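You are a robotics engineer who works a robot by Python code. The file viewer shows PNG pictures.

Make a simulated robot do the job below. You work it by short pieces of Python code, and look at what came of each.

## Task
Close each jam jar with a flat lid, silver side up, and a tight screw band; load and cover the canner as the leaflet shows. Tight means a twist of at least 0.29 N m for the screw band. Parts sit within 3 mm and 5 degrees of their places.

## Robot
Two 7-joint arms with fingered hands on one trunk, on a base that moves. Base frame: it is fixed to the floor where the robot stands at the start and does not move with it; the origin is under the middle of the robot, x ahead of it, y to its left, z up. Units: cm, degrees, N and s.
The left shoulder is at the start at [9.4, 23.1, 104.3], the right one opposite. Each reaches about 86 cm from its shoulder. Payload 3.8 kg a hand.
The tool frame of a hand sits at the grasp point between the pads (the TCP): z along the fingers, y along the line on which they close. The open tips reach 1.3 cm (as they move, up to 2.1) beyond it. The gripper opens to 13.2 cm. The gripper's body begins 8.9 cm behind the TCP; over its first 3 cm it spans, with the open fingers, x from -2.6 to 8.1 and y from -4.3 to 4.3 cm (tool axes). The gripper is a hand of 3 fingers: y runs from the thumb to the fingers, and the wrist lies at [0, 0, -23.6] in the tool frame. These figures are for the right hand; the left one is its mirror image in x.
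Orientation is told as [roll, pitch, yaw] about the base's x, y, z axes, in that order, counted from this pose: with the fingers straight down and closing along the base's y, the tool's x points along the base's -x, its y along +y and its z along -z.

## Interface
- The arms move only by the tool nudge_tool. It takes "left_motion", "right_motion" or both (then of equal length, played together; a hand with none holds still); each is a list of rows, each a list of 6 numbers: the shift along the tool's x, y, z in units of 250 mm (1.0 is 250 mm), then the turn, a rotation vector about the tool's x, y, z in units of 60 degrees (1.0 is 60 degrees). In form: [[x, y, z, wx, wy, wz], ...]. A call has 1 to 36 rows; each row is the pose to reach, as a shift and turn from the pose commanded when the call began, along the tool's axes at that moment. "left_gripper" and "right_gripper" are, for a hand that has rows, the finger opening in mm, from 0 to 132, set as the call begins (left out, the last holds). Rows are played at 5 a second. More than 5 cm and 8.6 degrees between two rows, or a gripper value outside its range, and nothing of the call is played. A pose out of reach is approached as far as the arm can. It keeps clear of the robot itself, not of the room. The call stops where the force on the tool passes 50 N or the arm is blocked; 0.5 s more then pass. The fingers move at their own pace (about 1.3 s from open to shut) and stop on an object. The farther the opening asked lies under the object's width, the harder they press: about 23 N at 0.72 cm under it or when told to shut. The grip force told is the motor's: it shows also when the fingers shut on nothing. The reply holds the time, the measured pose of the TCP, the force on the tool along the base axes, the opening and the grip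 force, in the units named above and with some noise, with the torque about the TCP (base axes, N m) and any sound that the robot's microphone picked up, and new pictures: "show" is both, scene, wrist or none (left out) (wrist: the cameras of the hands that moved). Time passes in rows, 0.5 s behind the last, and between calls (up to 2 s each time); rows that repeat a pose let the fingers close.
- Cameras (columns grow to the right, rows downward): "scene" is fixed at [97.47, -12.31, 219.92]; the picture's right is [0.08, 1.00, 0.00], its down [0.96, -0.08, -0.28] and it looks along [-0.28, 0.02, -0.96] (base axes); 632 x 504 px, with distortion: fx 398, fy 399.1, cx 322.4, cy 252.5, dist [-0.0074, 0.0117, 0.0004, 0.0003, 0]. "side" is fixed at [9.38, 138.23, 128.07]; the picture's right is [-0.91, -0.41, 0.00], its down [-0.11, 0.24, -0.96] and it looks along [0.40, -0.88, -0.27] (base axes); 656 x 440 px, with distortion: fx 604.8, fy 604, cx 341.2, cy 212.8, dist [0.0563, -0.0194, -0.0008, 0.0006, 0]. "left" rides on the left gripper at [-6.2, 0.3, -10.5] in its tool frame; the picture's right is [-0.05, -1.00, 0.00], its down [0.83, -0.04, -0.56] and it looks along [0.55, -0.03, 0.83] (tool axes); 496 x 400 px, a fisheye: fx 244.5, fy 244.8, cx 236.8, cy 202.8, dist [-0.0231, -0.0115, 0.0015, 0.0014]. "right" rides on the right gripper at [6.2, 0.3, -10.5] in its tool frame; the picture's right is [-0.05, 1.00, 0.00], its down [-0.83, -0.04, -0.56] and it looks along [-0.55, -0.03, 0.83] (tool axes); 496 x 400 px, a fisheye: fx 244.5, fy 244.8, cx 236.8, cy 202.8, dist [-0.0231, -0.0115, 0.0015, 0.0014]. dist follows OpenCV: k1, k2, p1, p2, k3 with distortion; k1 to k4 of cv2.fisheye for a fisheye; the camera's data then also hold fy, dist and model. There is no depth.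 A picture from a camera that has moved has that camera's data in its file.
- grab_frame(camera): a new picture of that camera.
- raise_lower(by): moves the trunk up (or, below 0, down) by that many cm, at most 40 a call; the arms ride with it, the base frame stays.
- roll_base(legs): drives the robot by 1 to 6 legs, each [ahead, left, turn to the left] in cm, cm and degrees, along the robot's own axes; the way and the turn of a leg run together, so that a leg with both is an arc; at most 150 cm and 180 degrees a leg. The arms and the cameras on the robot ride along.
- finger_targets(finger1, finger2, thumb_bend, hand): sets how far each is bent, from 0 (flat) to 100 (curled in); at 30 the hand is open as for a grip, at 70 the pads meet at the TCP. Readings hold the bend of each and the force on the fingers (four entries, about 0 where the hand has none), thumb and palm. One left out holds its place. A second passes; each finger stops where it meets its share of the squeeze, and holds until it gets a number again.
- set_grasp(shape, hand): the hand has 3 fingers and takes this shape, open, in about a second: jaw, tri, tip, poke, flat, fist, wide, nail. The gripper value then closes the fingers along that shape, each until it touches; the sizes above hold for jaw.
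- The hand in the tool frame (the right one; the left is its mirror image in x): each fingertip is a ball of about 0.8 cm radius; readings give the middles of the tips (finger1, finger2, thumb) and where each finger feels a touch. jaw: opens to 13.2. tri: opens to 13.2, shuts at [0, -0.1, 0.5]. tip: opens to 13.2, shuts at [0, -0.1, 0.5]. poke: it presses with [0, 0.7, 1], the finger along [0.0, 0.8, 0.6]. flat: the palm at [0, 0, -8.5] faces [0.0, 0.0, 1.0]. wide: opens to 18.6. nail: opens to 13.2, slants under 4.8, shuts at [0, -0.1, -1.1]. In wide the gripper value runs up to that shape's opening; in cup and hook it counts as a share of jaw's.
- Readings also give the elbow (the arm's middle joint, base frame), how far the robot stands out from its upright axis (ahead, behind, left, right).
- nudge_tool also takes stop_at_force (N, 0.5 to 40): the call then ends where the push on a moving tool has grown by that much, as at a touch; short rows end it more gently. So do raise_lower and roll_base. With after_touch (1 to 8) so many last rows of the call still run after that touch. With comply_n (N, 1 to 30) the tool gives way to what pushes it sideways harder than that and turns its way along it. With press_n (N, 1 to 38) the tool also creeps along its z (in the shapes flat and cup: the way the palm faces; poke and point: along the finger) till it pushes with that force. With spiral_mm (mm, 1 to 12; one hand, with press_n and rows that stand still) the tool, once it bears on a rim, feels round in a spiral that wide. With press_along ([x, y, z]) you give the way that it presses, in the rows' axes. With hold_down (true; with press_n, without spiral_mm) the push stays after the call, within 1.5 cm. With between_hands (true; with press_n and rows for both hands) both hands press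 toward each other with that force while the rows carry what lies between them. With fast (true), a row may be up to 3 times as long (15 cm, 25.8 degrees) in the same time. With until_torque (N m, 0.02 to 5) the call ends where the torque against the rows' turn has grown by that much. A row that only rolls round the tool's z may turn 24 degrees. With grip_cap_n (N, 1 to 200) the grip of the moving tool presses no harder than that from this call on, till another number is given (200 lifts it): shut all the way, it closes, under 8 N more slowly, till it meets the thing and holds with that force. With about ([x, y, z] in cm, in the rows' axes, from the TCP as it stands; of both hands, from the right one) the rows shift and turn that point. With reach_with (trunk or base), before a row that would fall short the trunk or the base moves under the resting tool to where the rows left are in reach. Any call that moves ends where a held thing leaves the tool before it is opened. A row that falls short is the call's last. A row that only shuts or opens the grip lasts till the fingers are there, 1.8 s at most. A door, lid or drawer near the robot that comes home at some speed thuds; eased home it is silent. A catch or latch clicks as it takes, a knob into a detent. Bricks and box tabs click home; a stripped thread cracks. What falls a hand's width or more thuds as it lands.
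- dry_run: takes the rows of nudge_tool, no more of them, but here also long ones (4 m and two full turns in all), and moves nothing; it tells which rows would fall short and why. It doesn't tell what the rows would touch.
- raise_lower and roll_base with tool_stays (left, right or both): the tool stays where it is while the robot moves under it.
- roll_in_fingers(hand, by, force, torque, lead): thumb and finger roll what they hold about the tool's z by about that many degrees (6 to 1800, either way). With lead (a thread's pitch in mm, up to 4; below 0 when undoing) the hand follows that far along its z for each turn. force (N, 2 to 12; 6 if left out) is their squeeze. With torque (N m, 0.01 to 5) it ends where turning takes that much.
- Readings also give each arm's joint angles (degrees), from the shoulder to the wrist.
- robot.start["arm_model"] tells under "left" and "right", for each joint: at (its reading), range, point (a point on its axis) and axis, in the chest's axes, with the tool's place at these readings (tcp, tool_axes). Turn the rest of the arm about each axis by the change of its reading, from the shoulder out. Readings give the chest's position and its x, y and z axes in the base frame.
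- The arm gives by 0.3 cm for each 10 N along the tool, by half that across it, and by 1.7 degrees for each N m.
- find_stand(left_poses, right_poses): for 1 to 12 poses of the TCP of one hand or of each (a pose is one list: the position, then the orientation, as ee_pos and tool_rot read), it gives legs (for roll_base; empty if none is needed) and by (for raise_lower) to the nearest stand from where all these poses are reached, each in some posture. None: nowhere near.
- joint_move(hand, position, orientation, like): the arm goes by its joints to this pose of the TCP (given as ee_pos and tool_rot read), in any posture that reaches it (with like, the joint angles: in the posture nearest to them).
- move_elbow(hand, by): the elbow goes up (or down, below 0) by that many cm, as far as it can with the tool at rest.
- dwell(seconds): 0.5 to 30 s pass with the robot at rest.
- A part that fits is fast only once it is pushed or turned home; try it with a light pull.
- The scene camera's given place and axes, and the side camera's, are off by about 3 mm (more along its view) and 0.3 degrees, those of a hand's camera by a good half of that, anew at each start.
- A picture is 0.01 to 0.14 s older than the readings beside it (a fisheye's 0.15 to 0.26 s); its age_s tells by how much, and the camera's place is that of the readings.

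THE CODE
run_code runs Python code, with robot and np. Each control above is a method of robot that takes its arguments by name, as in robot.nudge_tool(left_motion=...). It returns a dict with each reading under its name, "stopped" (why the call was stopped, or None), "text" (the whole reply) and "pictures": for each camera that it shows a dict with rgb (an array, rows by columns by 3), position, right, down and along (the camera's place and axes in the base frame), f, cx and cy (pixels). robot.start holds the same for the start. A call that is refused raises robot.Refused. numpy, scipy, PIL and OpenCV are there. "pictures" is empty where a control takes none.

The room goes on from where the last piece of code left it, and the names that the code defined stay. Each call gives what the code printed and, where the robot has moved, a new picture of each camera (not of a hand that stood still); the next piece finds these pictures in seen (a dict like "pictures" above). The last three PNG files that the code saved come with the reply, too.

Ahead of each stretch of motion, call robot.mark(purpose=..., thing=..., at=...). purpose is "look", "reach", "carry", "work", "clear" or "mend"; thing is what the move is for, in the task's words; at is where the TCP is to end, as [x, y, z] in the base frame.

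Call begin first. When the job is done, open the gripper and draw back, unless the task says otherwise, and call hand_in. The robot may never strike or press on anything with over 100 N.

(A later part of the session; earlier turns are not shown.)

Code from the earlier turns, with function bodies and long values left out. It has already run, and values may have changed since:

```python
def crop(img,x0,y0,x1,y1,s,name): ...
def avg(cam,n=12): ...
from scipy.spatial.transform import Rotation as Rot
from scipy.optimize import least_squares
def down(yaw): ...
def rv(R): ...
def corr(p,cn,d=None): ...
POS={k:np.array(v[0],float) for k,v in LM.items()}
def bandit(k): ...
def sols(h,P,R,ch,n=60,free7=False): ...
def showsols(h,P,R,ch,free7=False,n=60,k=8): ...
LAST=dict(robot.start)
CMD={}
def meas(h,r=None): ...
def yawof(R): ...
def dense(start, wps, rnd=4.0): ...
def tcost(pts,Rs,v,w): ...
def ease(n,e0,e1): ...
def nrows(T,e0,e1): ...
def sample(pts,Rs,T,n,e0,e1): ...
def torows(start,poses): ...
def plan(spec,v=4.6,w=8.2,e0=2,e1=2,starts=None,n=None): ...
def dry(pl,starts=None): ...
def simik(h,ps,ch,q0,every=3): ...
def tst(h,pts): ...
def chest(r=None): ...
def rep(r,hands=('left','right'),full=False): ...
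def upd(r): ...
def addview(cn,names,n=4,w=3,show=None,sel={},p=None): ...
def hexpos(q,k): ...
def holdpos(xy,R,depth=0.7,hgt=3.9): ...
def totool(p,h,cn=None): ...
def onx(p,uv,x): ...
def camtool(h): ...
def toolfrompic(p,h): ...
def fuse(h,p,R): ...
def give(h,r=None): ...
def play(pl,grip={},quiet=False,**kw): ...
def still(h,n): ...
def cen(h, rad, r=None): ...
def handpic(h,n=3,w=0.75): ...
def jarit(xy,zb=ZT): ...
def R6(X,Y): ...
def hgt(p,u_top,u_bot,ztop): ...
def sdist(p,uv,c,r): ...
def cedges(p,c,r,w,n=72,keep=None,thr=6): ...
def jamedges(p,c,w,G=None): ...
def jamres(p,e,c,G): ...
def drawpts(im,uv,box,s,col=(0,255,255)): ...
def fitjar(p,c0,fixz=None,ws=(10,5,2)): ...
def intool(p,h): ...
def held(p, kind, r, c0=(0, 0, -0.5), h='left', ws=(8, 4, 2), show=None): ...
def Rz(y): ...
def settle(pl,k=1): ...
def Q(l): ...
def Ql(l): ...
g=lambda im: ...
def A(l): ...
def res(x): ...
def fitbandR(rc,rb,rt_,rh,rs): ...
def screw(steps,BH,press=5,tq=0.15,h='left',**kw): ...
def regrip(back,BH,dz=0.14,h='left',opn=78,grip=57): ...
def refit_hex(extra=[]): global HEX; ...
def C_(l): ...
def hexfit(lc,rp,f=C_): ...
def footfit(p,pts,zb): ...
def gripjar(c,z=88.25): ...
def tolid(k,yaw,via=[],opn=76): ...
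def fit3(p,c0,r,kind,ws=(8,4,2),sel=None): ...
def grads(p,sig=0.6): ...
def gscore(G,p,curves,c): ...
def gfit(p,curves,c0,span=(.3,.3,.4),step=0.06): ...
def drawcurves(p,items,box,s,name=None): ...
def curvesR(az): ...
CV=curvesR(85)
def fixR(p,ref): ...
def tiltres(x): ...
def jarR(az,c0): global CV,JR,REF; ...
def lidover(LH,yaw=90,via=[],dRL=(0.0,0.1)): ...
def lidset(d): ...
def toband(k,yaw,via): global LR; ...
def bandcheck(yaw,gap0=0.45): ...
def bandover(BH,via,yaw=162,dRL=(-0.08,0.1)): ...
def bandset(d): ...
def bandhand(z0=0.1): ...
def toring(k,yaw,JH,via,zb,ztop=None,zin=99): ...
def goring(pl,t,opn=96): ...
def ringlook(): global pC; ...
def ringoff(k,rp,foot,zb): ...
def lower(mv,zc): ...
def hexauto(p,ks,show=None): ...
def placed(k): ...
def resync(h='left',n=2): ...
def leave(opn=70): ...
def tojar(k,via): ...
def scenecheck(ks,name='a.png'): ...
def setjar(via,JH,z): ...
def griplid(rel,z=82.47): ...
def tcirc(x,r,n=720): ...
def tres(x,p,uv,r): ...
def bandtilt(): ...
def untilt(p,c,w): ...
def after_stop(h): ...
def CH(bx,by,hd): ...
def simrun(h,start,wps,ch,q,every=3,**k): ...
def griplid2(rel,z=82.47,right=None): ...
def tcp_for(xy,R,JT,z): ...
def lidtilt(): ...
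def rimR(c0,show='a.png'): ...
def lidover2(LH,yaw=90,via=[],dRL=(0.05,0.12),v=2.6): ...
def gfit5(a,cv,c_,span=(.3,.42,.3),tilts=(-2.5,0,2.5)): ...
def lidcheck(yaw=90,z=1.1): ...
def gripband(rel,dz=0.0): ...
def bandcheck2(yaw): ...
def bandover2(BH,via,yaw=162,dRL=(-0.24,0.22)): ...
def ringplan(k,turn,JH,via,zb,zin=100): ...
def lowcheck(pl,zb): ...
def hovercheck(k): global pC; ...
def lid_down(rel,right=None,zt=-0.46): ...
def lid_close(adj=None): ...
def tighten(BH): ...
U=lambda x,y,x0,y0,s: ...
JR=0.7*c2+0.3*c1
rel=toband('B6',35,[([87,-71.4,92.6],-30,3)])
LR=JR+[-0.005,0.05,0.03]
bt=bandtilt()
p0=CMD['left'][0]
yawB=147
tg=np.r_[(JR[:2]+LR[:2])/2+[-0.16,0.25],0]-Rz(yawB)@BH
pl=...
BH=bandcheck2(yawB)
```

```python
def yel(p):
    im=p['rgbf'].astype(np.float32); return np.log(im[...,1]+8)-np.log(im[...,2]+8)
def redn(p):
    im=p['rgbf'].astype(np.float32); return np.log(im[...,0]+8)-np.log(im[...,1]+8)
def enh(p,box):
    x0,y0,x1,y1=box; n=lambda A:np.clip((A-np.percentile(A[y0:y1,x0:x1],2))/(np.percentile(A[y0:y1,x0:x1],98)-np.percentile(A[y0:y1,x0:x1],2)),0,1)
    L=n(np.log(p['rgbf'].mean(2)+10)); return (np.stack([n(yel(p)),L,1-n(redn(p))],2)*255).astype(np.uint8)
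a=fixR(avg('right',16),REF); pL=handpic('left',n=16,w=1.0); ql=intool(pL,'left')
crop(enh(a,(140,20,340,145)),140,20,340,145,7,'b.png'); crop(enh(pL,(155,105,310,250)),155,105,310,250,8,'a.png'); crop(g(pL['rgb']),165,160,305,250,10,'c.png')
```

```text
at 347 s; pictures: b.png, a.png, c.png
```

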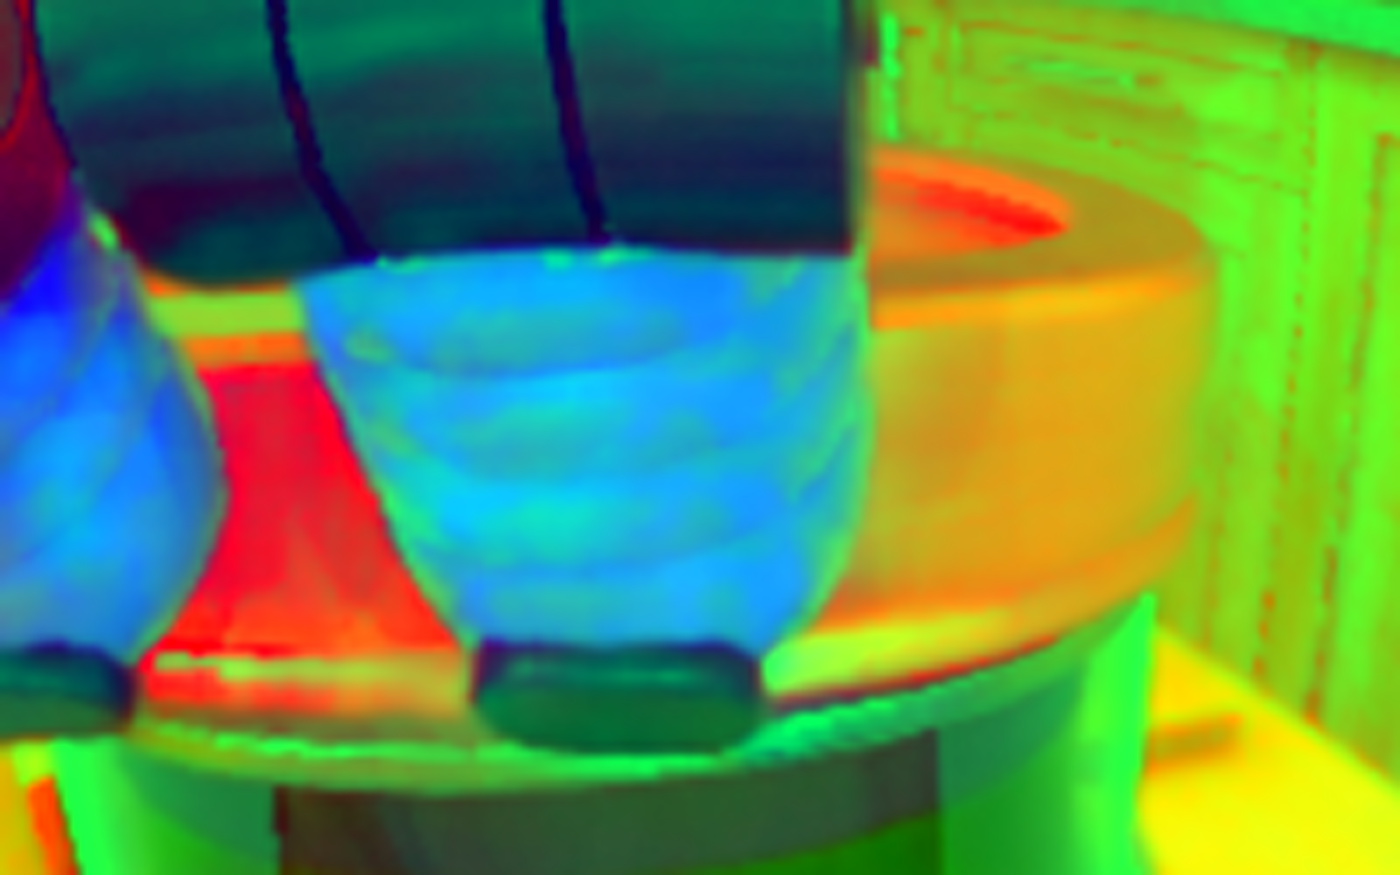

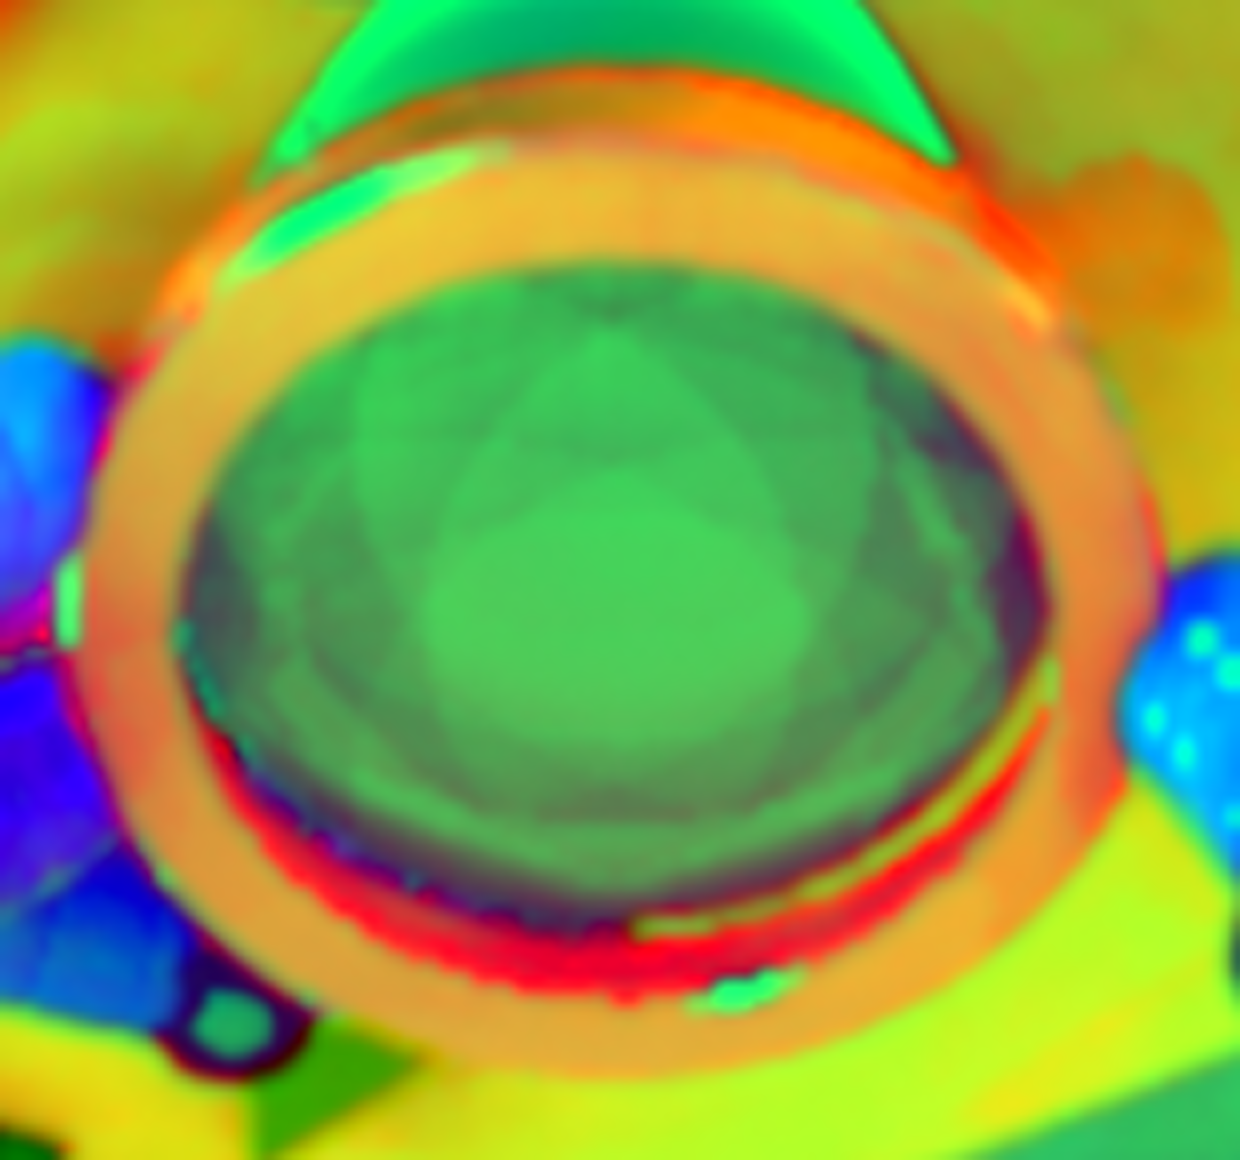

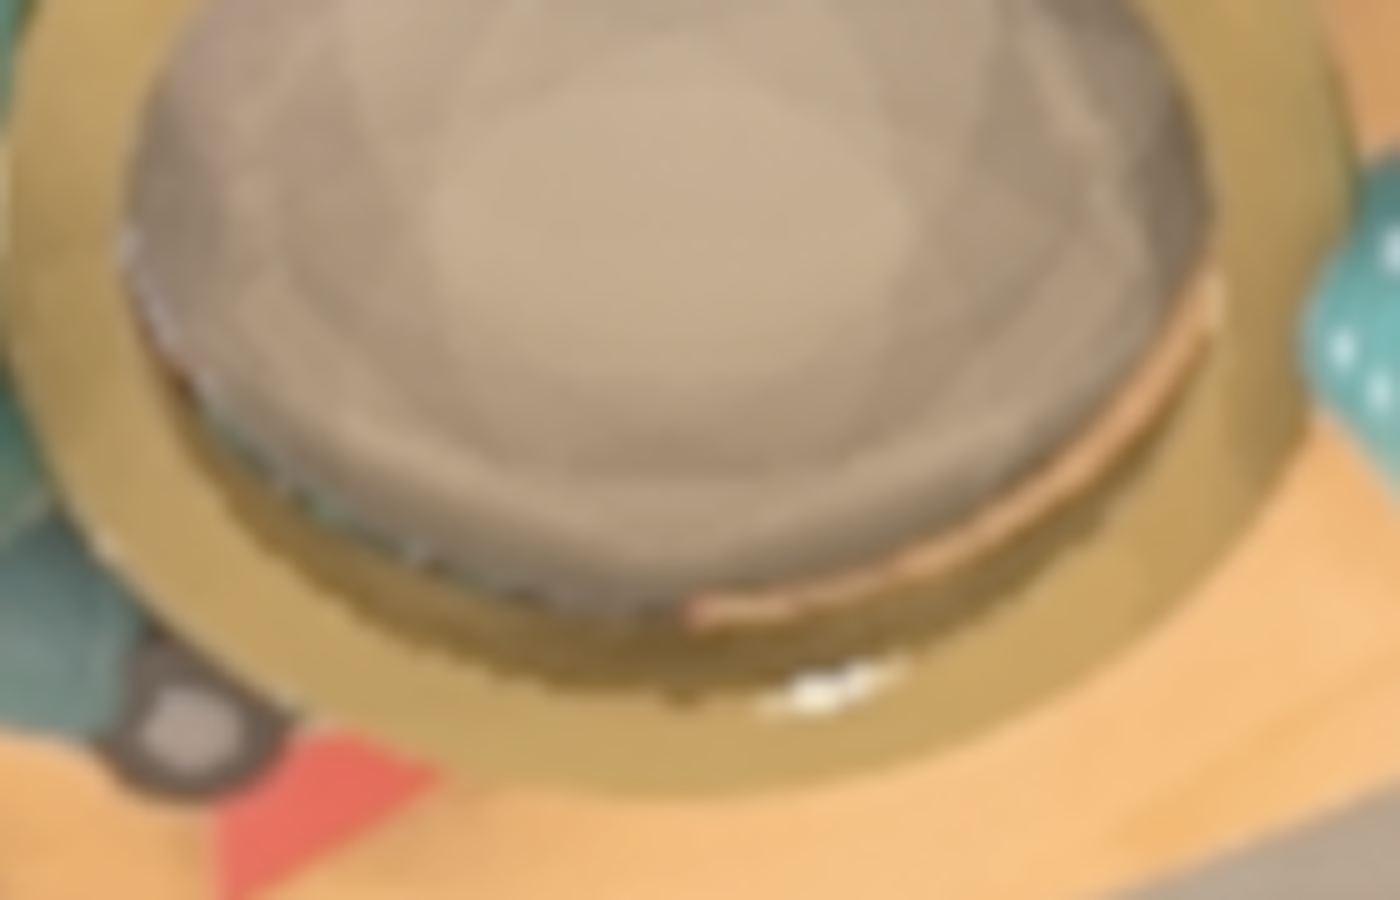

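```python
UU=lambda P,x0,y0,s:(np.array(P,float)+.5)/s-.5+[x0,y0]
obsR=[(-1.6,3.51,UU([(150,703),(220,710),(300,714),(790,709),(860,696),(940,678),(1010,659),(1070,634),(1130,597),(1170,562)],140,20,7)),
      (0,2.72,UU([(880,150),(950,160),(1010,175),(1055,195),(1072,215),(1040,237),(980,248),(920,256),(160,297),(290,290)],140,20,7)),
      (0,3.43,UU([(1000,153),(1080,172),(1150,198),(1195,230),(1170,268),(1100,280),(1000,291),(900,297),(180,335),(290,333)],140,20,7))]
obsL=[(0,2.72,UU([(610,258),(480,275),(370,320),(270,405),(205,505),(178,620),(260,850),(380,940),(500,985),(625,998),(850,950),(970,860),(1040,740),(1058,640),(1035,520),(970,415),(870,325),(750,272)],155,105,8)),
      (-.03,3.45,UU([(330,1012),(450,1058),(560,1078),(660,1080),(780,1060),(900,1015),(1000,945),(1080,855)],155,105,8)),
      (-1.6,3.51,UU([(330,148),(420,102),(520,72),(630,62),(740,74),(850,108),(940,160)],155,105,8)),
      (-1.6,3.36,UU([(700,627),(790,617),(880,590),(970,553),(1050,503),(1120,445),(1180,378),(600,627),(500,603),(420,570),(330,523),(260,470),(195,395)],165,160,10))]
lidL=UU([(700,597),(790,590),(880,566),(960,527),(1040,473),(1110,408),(1165,342),(1205,275),(560,587),(470,560),(400,533),(330,497),(215,385),(170,318),(140,250)],165,160,10)
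def axisoff(x,dz): return np.r_[x[:3]+Rot.from_rotvec(np.radians([x[3],x[4],0])).apply([0,0,dz]),x[3:5]]
lcL=corr(pL,'left')
def joint(x,parts=False):
    b=x[:5]; q=dict(lcL); q['position']=lcL['position']+x[5:8]
    rR=np.concatenate([tres(axisoff(b,dz),a,uv,r_) for dz,r_,uv in obsR]); rL=np.concatenate([tres(axisoff(b,dz),q,uv,r_) for dz,r_,uv in obsL])
    rl=tres(np.r_[LR+[0,0,.16],0,0],q,lidL,3.24)
    return (rR,rL,rl) if parts else np.r_[rR,rL,rl,x[5:8]/0.5]
x0=np.r_[JR+[0,0,2.05],0,0,0,0,0]
s=least_squares(joint,x0,x_scale=[1,1,1,10,10,1,1,1],loss='cauchy',f_scale=.5)
print('band top - lid',s.x[:3]-LR,'tilt',s.x[3:5],'camera shift',s.x[5:],'bottom - lid',axisoff(s.x[:5],-1.6)[:3]-LR,[np.abs(r_).mean().round(2) for r_ in joint(s.x,True)])
sR=least_squares(lambda b:np.concatenate([tres(axisoff(b,dz),a,uv,r_) for dz,r_,uv in obsR]),x0[:5],x_scale=[1,1,1,10,10],loss='cauchy',f_scale=.5); print('right only: bottom - lid',axisoff(sR.x,-1.6)[:3]-LR,sR.x[3:],np.abs(sR.fun).mean())
sL=least_squares(lambda b:np.concatenate([tres(axisoff(b,dz),lcL,uv,r_) for dz,r_,uv in obsL]),x0[:5],x_scale=[1,1,1,10,10],loss='cauchy',f_scale=.5); print('left only tilt',sL.x[3:],np.abs(sL.fun).mean())
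zl=sL.x[2]-(s.x[2]-LR[2]-.16); sl=least_squares(lambda c:tres(np.r_[c,zl,0,0],lcL,lidL,3.24),LR[:2]); print('left only: bottom - lid',axisoff(sL.x,-1.6)[:2]-sl.x,np.abs(sl.fun).mean())
```

```text
band top - lid [0.04 0.06 1.95] tilt [-0.08  1.78] camera shift [ 0.13 -0.22 -0.22] bottom - lid [-0.01  0.06  0.35] [np.float64(0.54), np.float64(0.5), np.float64(0.29)]
right only: bottom - lid [-0.07  0.07  0.38] [0.53 2.22] 0.4277337419330925
left only tilt [-0.61  0.23] 0.37480842063573583
left only: bottom - lid [-0.03  0.06] 0.22838952751270714
at 347 s; pictures: none, as the robot has not moved
```

```python
d=bandset([0.0,-0.06])
```

```text
t 349.0 stopped: None
  L [ 78.46 -71.52  90.8 ] [-0.3, 0.0, 146.7] err [-0.07 -0.15 -0.25] [ 0.2 -0.2 -0.3] F [-0.5, -0.3, 6.1] T [0.09, -0.11, -0.01]
    open 6.28 grip 19.3 ff [9.9, 10.1] [19.2, 0.1] tips [[-1.15, 3.95, 0.55], [1.17, 4.08, 0.52], [0.05, -3.92, 0.47]] q [138, 51, -91, 82, -69, 88, 135] elb [70, -43, 114]
   * left_mean force : [-0.11, 0.12, 3.33]
   * left_touch : [[-1.0, 3.51, 0.4], [1.06, 3.64, 0.5], [0.01, -3.48, 0.37]]
   * right_mean force : [0.35, -0.44, 0.19]
   * right_touch : [[1.08, 3.1, 0.46], [-1.24, 3.23, 0.54], [0.1, -3.62, 0.41]]
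   * left joints allow a turn about the tool's z of : [310.0, -40.0]
band-jar [-0.09  0.07  1.7 ] 4.29
at 349 s; pictures: scene, left, side, b.png
```

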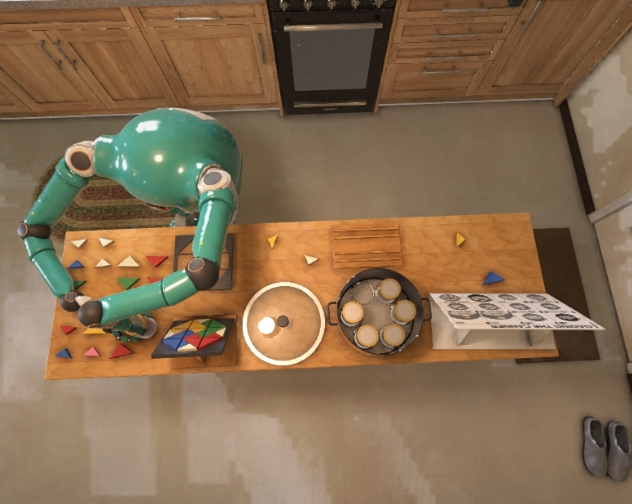

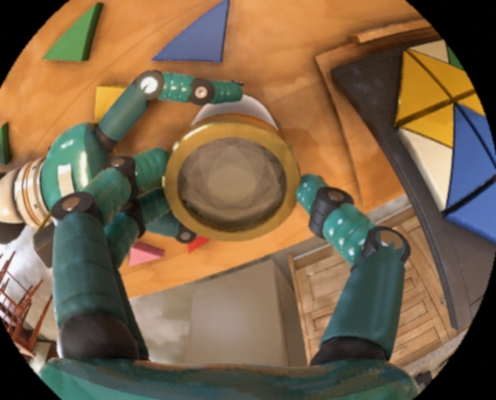

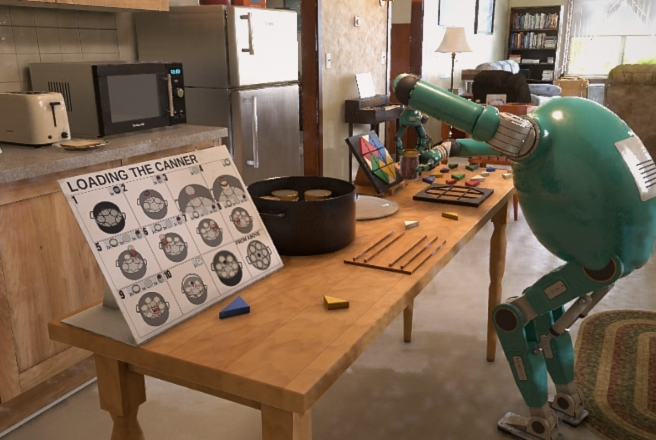

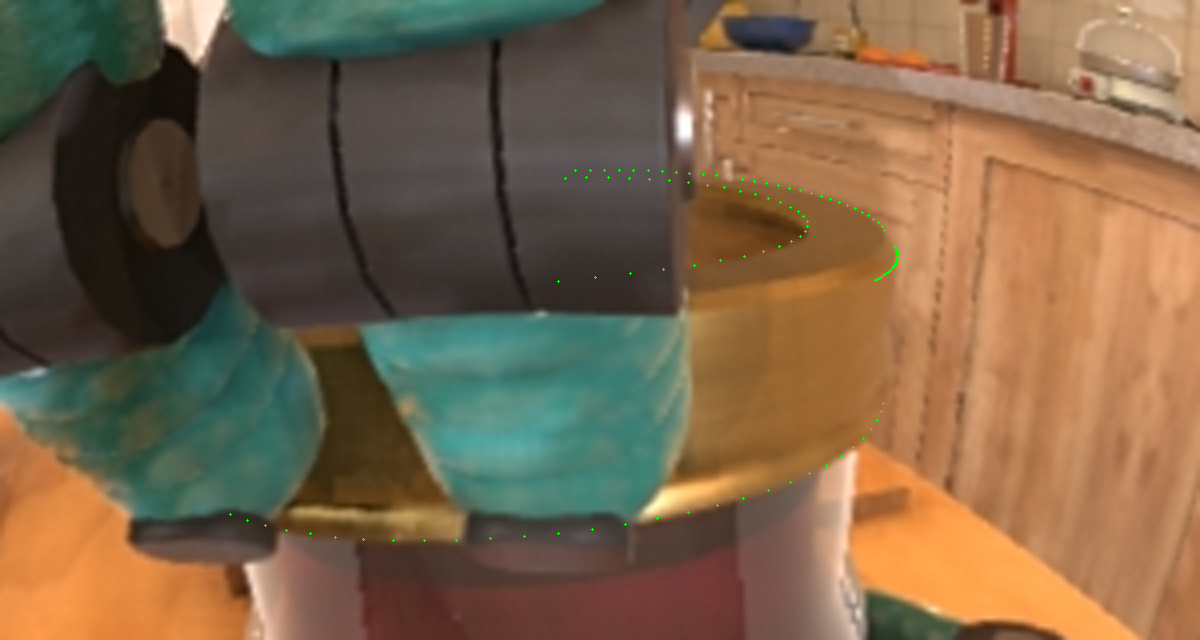

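```python
robot.mark(purpose='mend',thing='screw band',at=[78.55,-71.4,90.2])
p0,Rr=CMD['left']; print(p0)
r=play({'left':[(p0+[0,0,0.22],Rr),(p0+[0.02,0.04,0.42],Rr),(p0+[0.06,0.10,0.42],Rr),(p0+[0.06,0.10,0.42],Rr),(p0+[0.06,0.10,0.42],Rr)]})
a=fixR(avg('right',16),REF); pL=handpic('left',n=16,w=1.0); ql=intool(pL,'left')
crop(enh(a,(140,20,340,145)),140,20,340,145,7,'b.png'); crop(g(pL['rgb']),165,160,305,250,10,'c.png')
```

```text
[ 78.47 -71.52  90.62]
t 350.1 stopped: None
  L [ 78.61 -71.37  91.08] [-0.1, -0.2, 146.6] err [0.08 0.05 0.04] [ 0.2  0.1 -0.4] F [0.1, -0.3, 0.6] T [0.03, 0.03, -0.01]
    open 6.32 grip 19.1 ff [9.7, 9.9] [18.8, 0.0] tips [[-1.15, 3.95, 0.55], [1.17, 4.08, 0.52], [0.05, -3.92, 0.47]] q [138, 51, -91, 82, -69, 89, 135] elb [70, -43, 114]
   * left_mean force : [-0.34, 0.39, -0.24]
   * left_touch : [[-0.98, 3.54, 0.4], [1.07, 3.62, 0.51], [0.09, -3.38, 0.39]]
   * right_mean force : [0.28, -0.44, 0.13]
   * right_touch : [[1.01, 3.24, 0.51], [-1.23, 3.2, 0.57], [0.06, -3.63, 0.38]]
   * left joints allow a turn about the tool's z of : [310.0, -40.0]
at 350 s; pictures: scene, side, b.png, c.png
```

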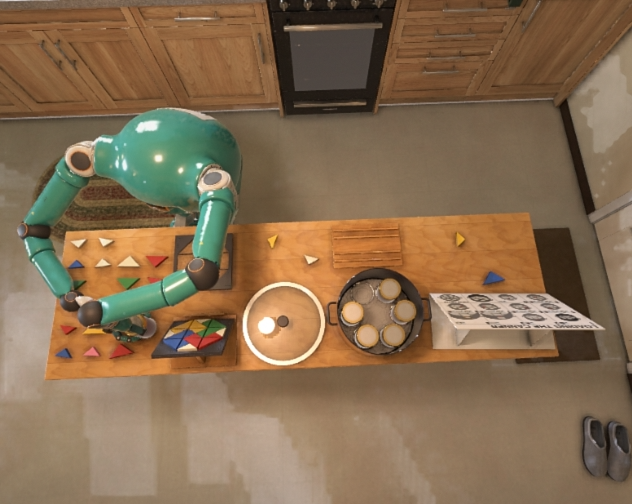

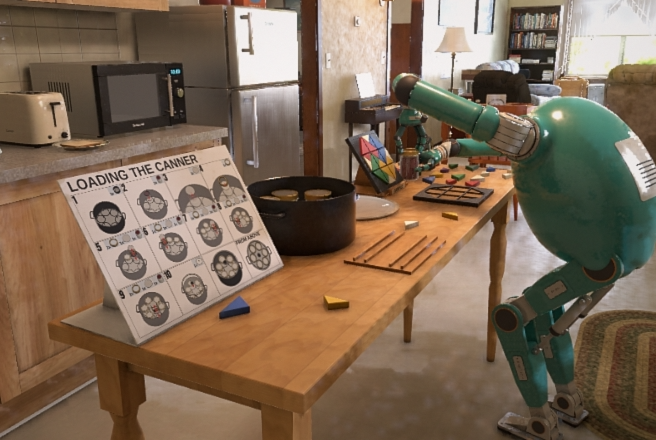

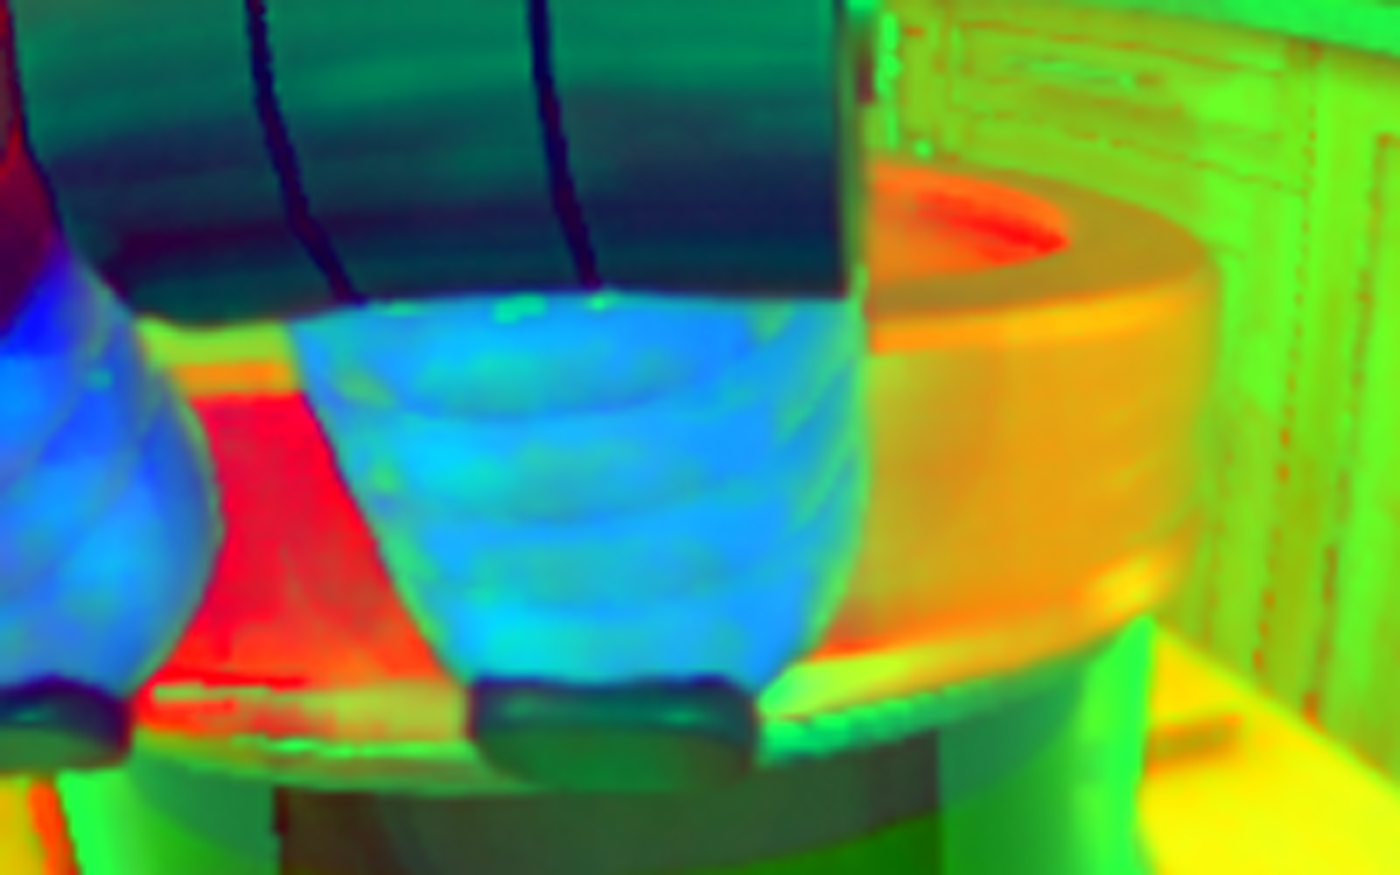

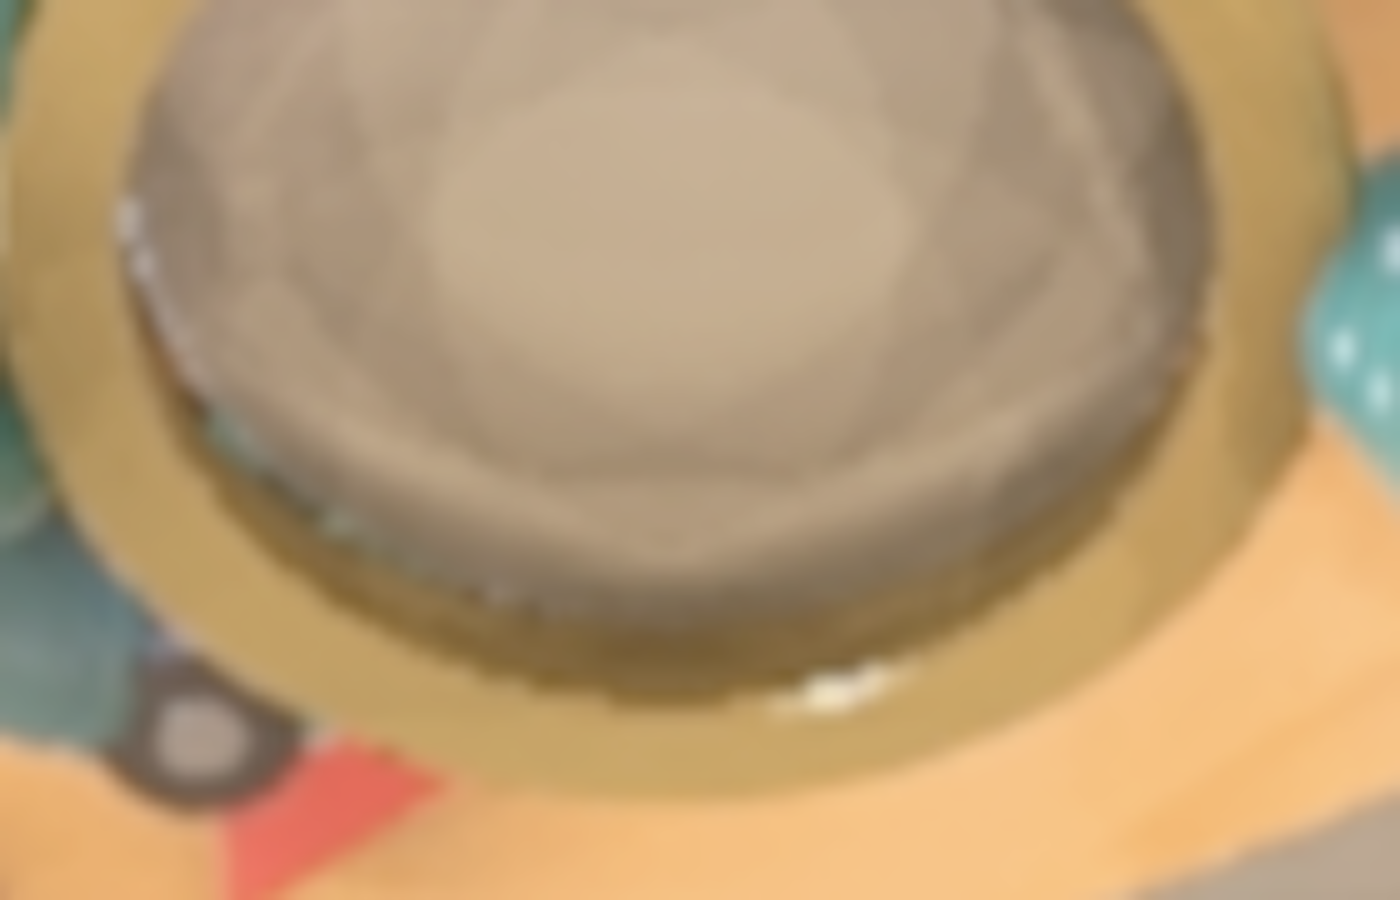

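```python
p0,Rr=CMD['left']
r=play({'left':[(p0+[0.07,0.02,0.08],Rr)]+[(p0+[0.15,0.05,0.08],Rr)]*3})
a=fixR(avg('right',16),REF); pL=handpic('left',n=16,w=1.0)
crop(enh(a,(140,20,340,145)),140,20,340,145,7,'b.png'); crop(g(pL['rgb']),165,160,305,250,10,'c.png')
```

```text
t 351.0 stopped: None
  L [ 78.65 -71.1   90.92] [-0.1, -0.2, 146.6] err [-0.07  0.24 -0.21] [ 0.2  0.1 -0.3] F [-1.1, -0.2, -0.6] T [-0.05, -0.02, -0.02]
    open 6.32 grip 19.0 ff [9.7, 9.9] [18.9, 0.0] tips [[-1.15, 3.95, 0.55], [1.17, 4.08, 0.52], [0.05, -3.92, 0.47]] q [138, 51, -91, 82, -69, 89, 135] elb [70, -43, 114]
   * left_mean force : [-0.13, -0.01, -0.14]
   * left_touch : [[-0.98, 3.54, 0.43], [1.0, 3.5, 0.52], [0.06, -3.39, 0.43]]
   * right_mean force : [-0.33, -0.64, -0.31]
   * right_touch : [[1.11, 3.2, 0.51], [-1.16, 3.24, 0.49], [0.02, -3.59, 0.33]]
   * left joints allow a turn about the tool's z of : [310.0, -40.0]
at 351 s; pictures: scene, side, b.png, c.png
```

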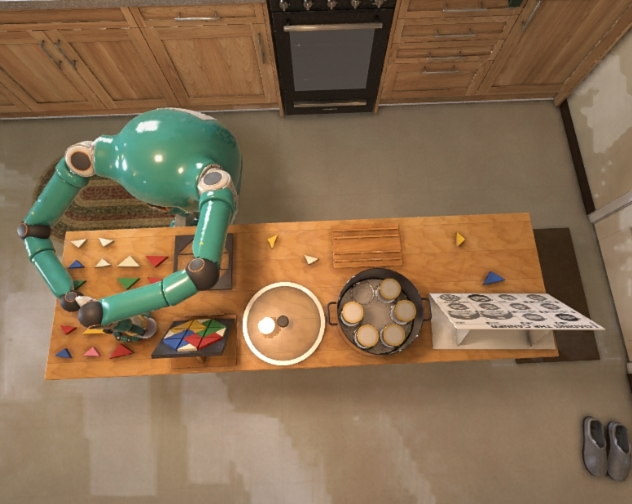

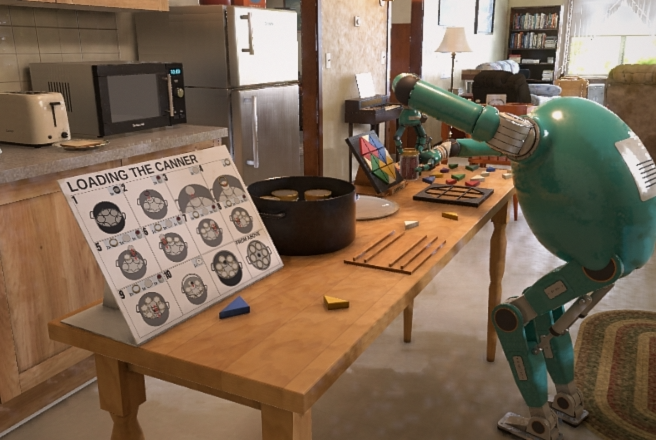

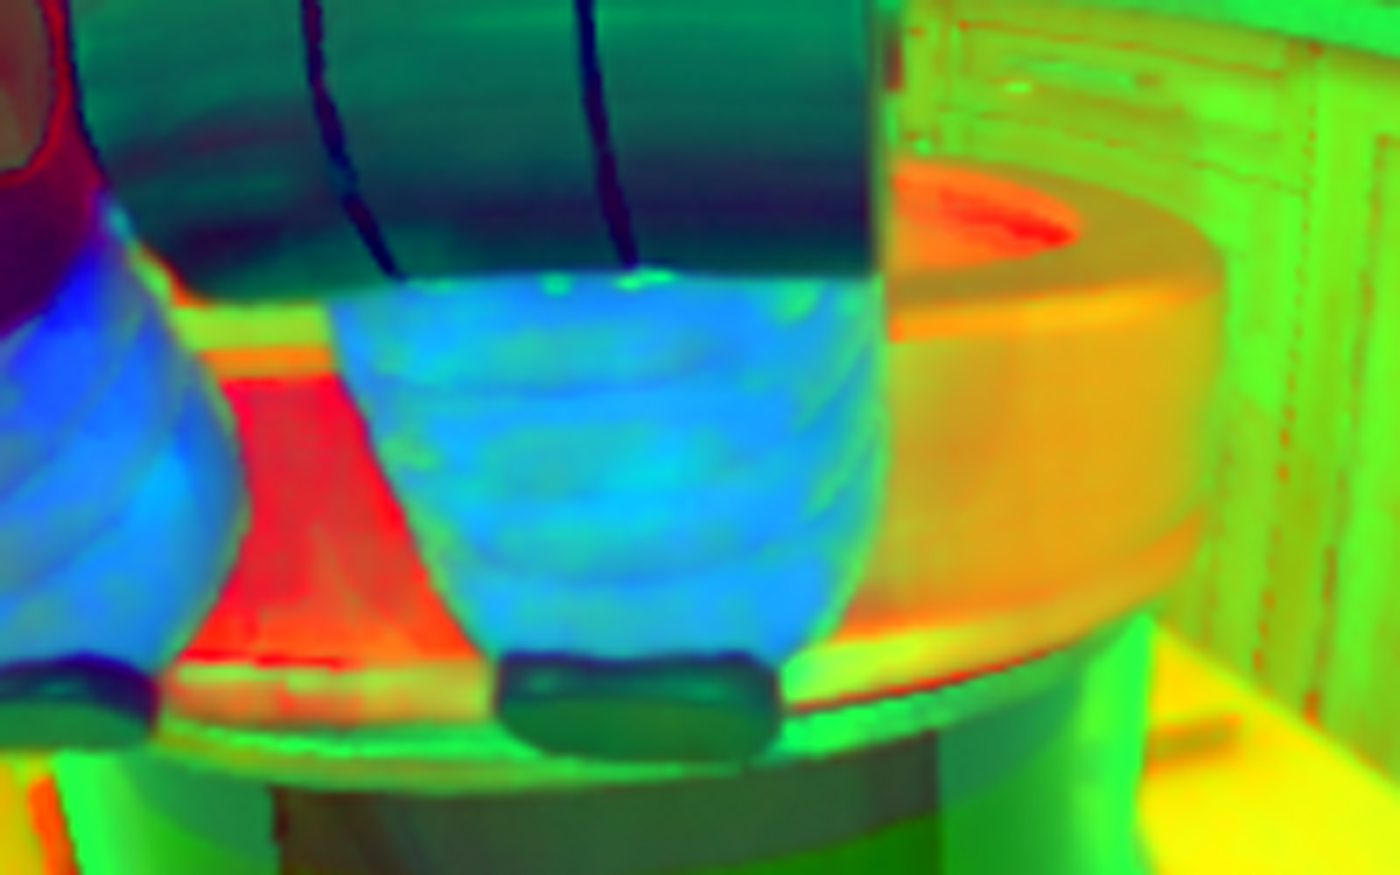

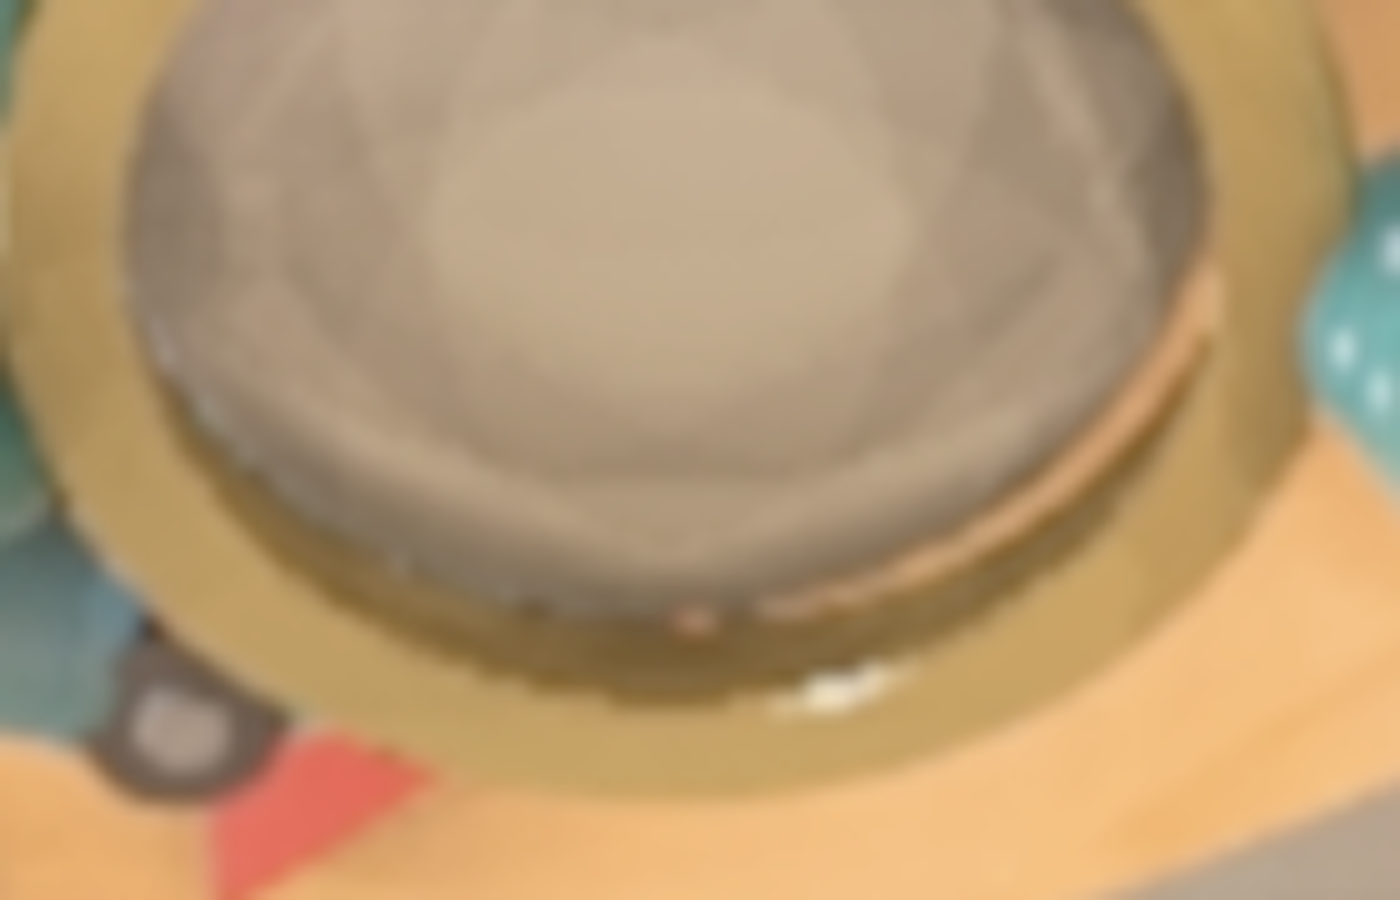

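```python
robot.mark(purpose='work',thing='screw band',at=[78.6,-71.4,90.2])
r=play({'left':still('left',7)},press_n=5)
a=fixR(avg('right',8),REF); fb=gfit(a,CV['band'],JR+[0,0,1.3],span=(.24,.3,.6)); print('band-jar',fb[0]-JR,fb[1])
drawcurves(a,[(CV['band'],fb[0],(0,255,0))],(90,0,390,160),4,'b.png')
```

```text
t 352.6 stopped: None
  L [ 78.58 -71.19  90.57] [-0.1, 0.0, 146.7] err [-0.12  0.07 -0.5 ] [ 0.  -0.1 -0.2] F [0.4, 0.9, 4.3] T [0.01, -0.14, 0.04]
    open 6.27 grip 19.2 ff [10.5, 10.6] [20.1, 0.0] tips [[-1.15, 3.95, 0.55], [1.17, 4.08, 0.52], [0.05, -3.92, 0.47]] q [138, 51, -91, 82, -69, 88, 135] elb [70, -43, 114]
   * left_mean force : [-0.09, 0.01, 2.6]
   * left_touch : [[-1.11, 3.47, 0.27], [1.11, 3.63, 0.51], [0.06, -3.39, 0.43]]
   * right_mean force : [0.38, -0.29, -0.27]
   * right_touch : [[1.1, 3.18, 0.5], [-1.2, 3.17, 0.41], [-0.04, -3.67, 0.39]]
   * left joints allow a turn about the tool's z of : [310.0, -40.0]
band-jar [-0.11  0.08  1.7 ] 4.35
at 353 s; pictures: scene, left, side, b.png
```

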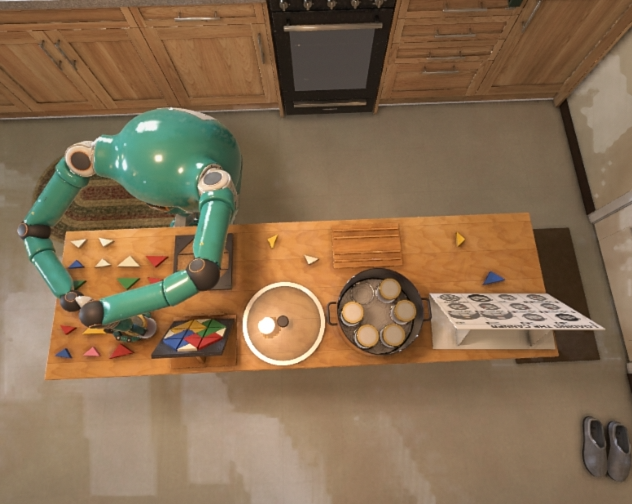

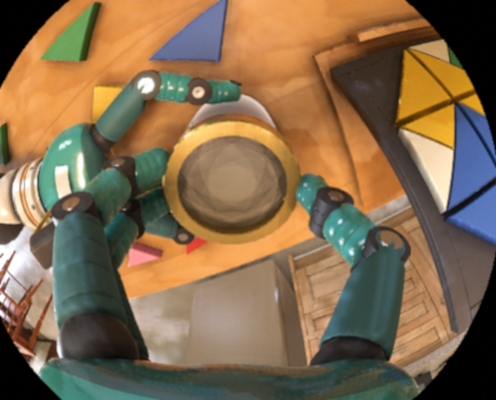

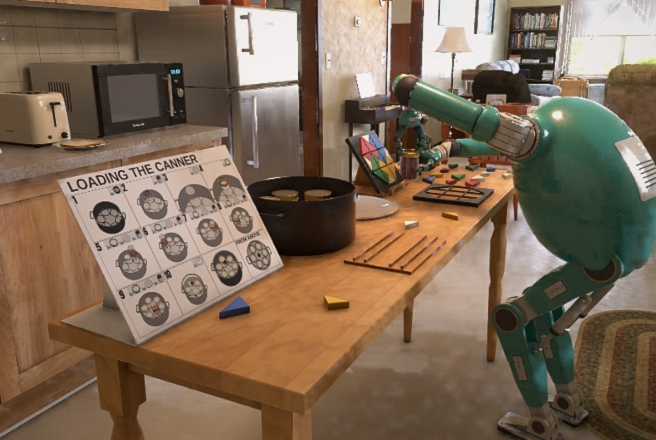

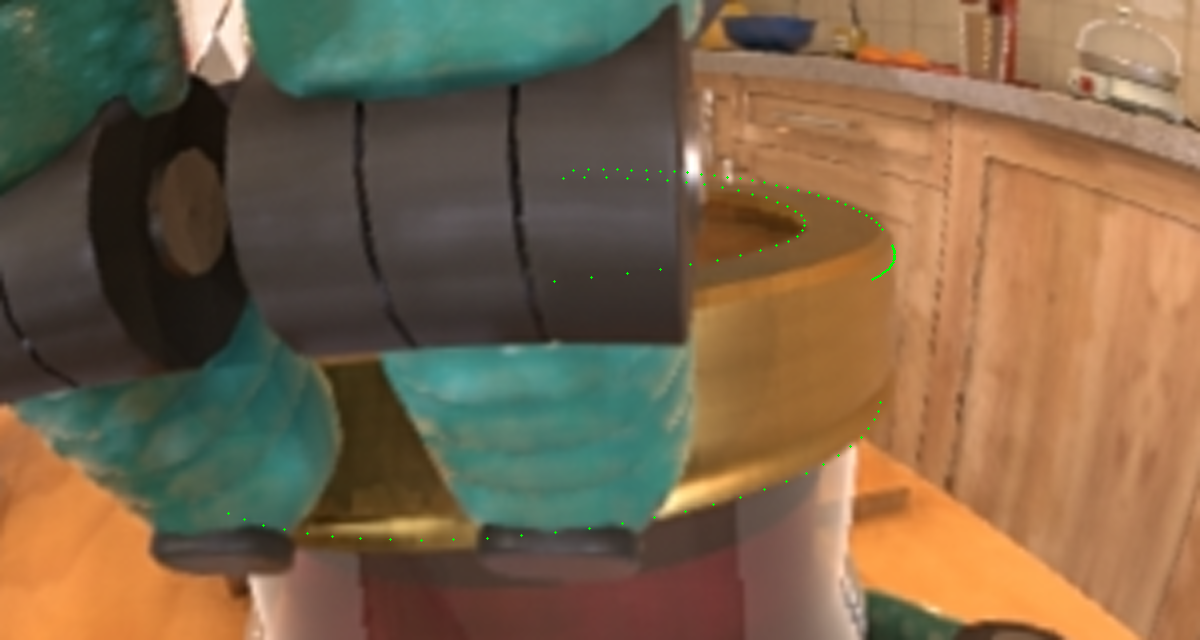

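```python
robot.mark(purpose='mend',thing='screw band',at=[78.75,-71.3,90.2])
p0,Rr=CMD['left']; print(p0)
r=play({'left':[(p0+[0,0,0.2],Rr),(p0+[0.04,-0.01,0.38],Rr),(p0+[0.14,-0.04,0.38],Rr)]},quiet=True); print(LAST['left_wrist_force'],LAST['left_wrist_torque'],LAST['left_ee_pos'])
r=play({'left':still('left',7)},press_n=4.5)
a=fixR(avg('right',8),REF); fb=gfit(a,CV['band'],JR+[0,0,1.3],span=(.24,.3,.6)); print('band-jar',fb[0]-JR,fb[1])
drawcurves(a,[(CV['band'],fb[0],(0,255,0))],(90,0,390,160),4,'b.png')
```

```text
[ 78.57 -71.2   90.44]
[-0.1, 0.1, -0.2] [0.02, 0.0, -0.03] [78.84, -71.29, 90.76]
t 355.1 stopped: None
  L [ 78.64 -71.3   90.61] [0.3, 0.0, 146.6] err [-0.14 -0.03 -0.18] [-0.3  0.1 -0.3] F [0.4, -1.6, 5.2] T [-0.11, 0.04, 0.04]
    open 6.28 grip 19.0 ff [10.1, 10.0] [19.4, 0.0] tips [[-1.15, 3.95, 0.55], [1.17, 4.08, 0.52], [0.05, -3.92, 0.47]] q [138, 51, -90, 82, -69, 88, 134] elb [70, -43, 114]
   * left_mean force : [0.07, 0.14, 3.36]
   * left_touch : [[-1.08, 3.47, 0.38], [1.13, 3.59, 0.59], [0.14, -3.38, 0.37]]
   * right_mean force : [0.26, -0.19, 0.04]
   * right_touch : [[1.06, 3.18, 0.47], [-1.2, 3.15, 0.51], [0.02, -3.65, 0.4]]
   * left joints allow a turn about the tool's z of : [310.0, -40.0]
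band-jar [0.33 0.25 1.63] 4.13
at 355 s; pictures: scene, side, b.png
```

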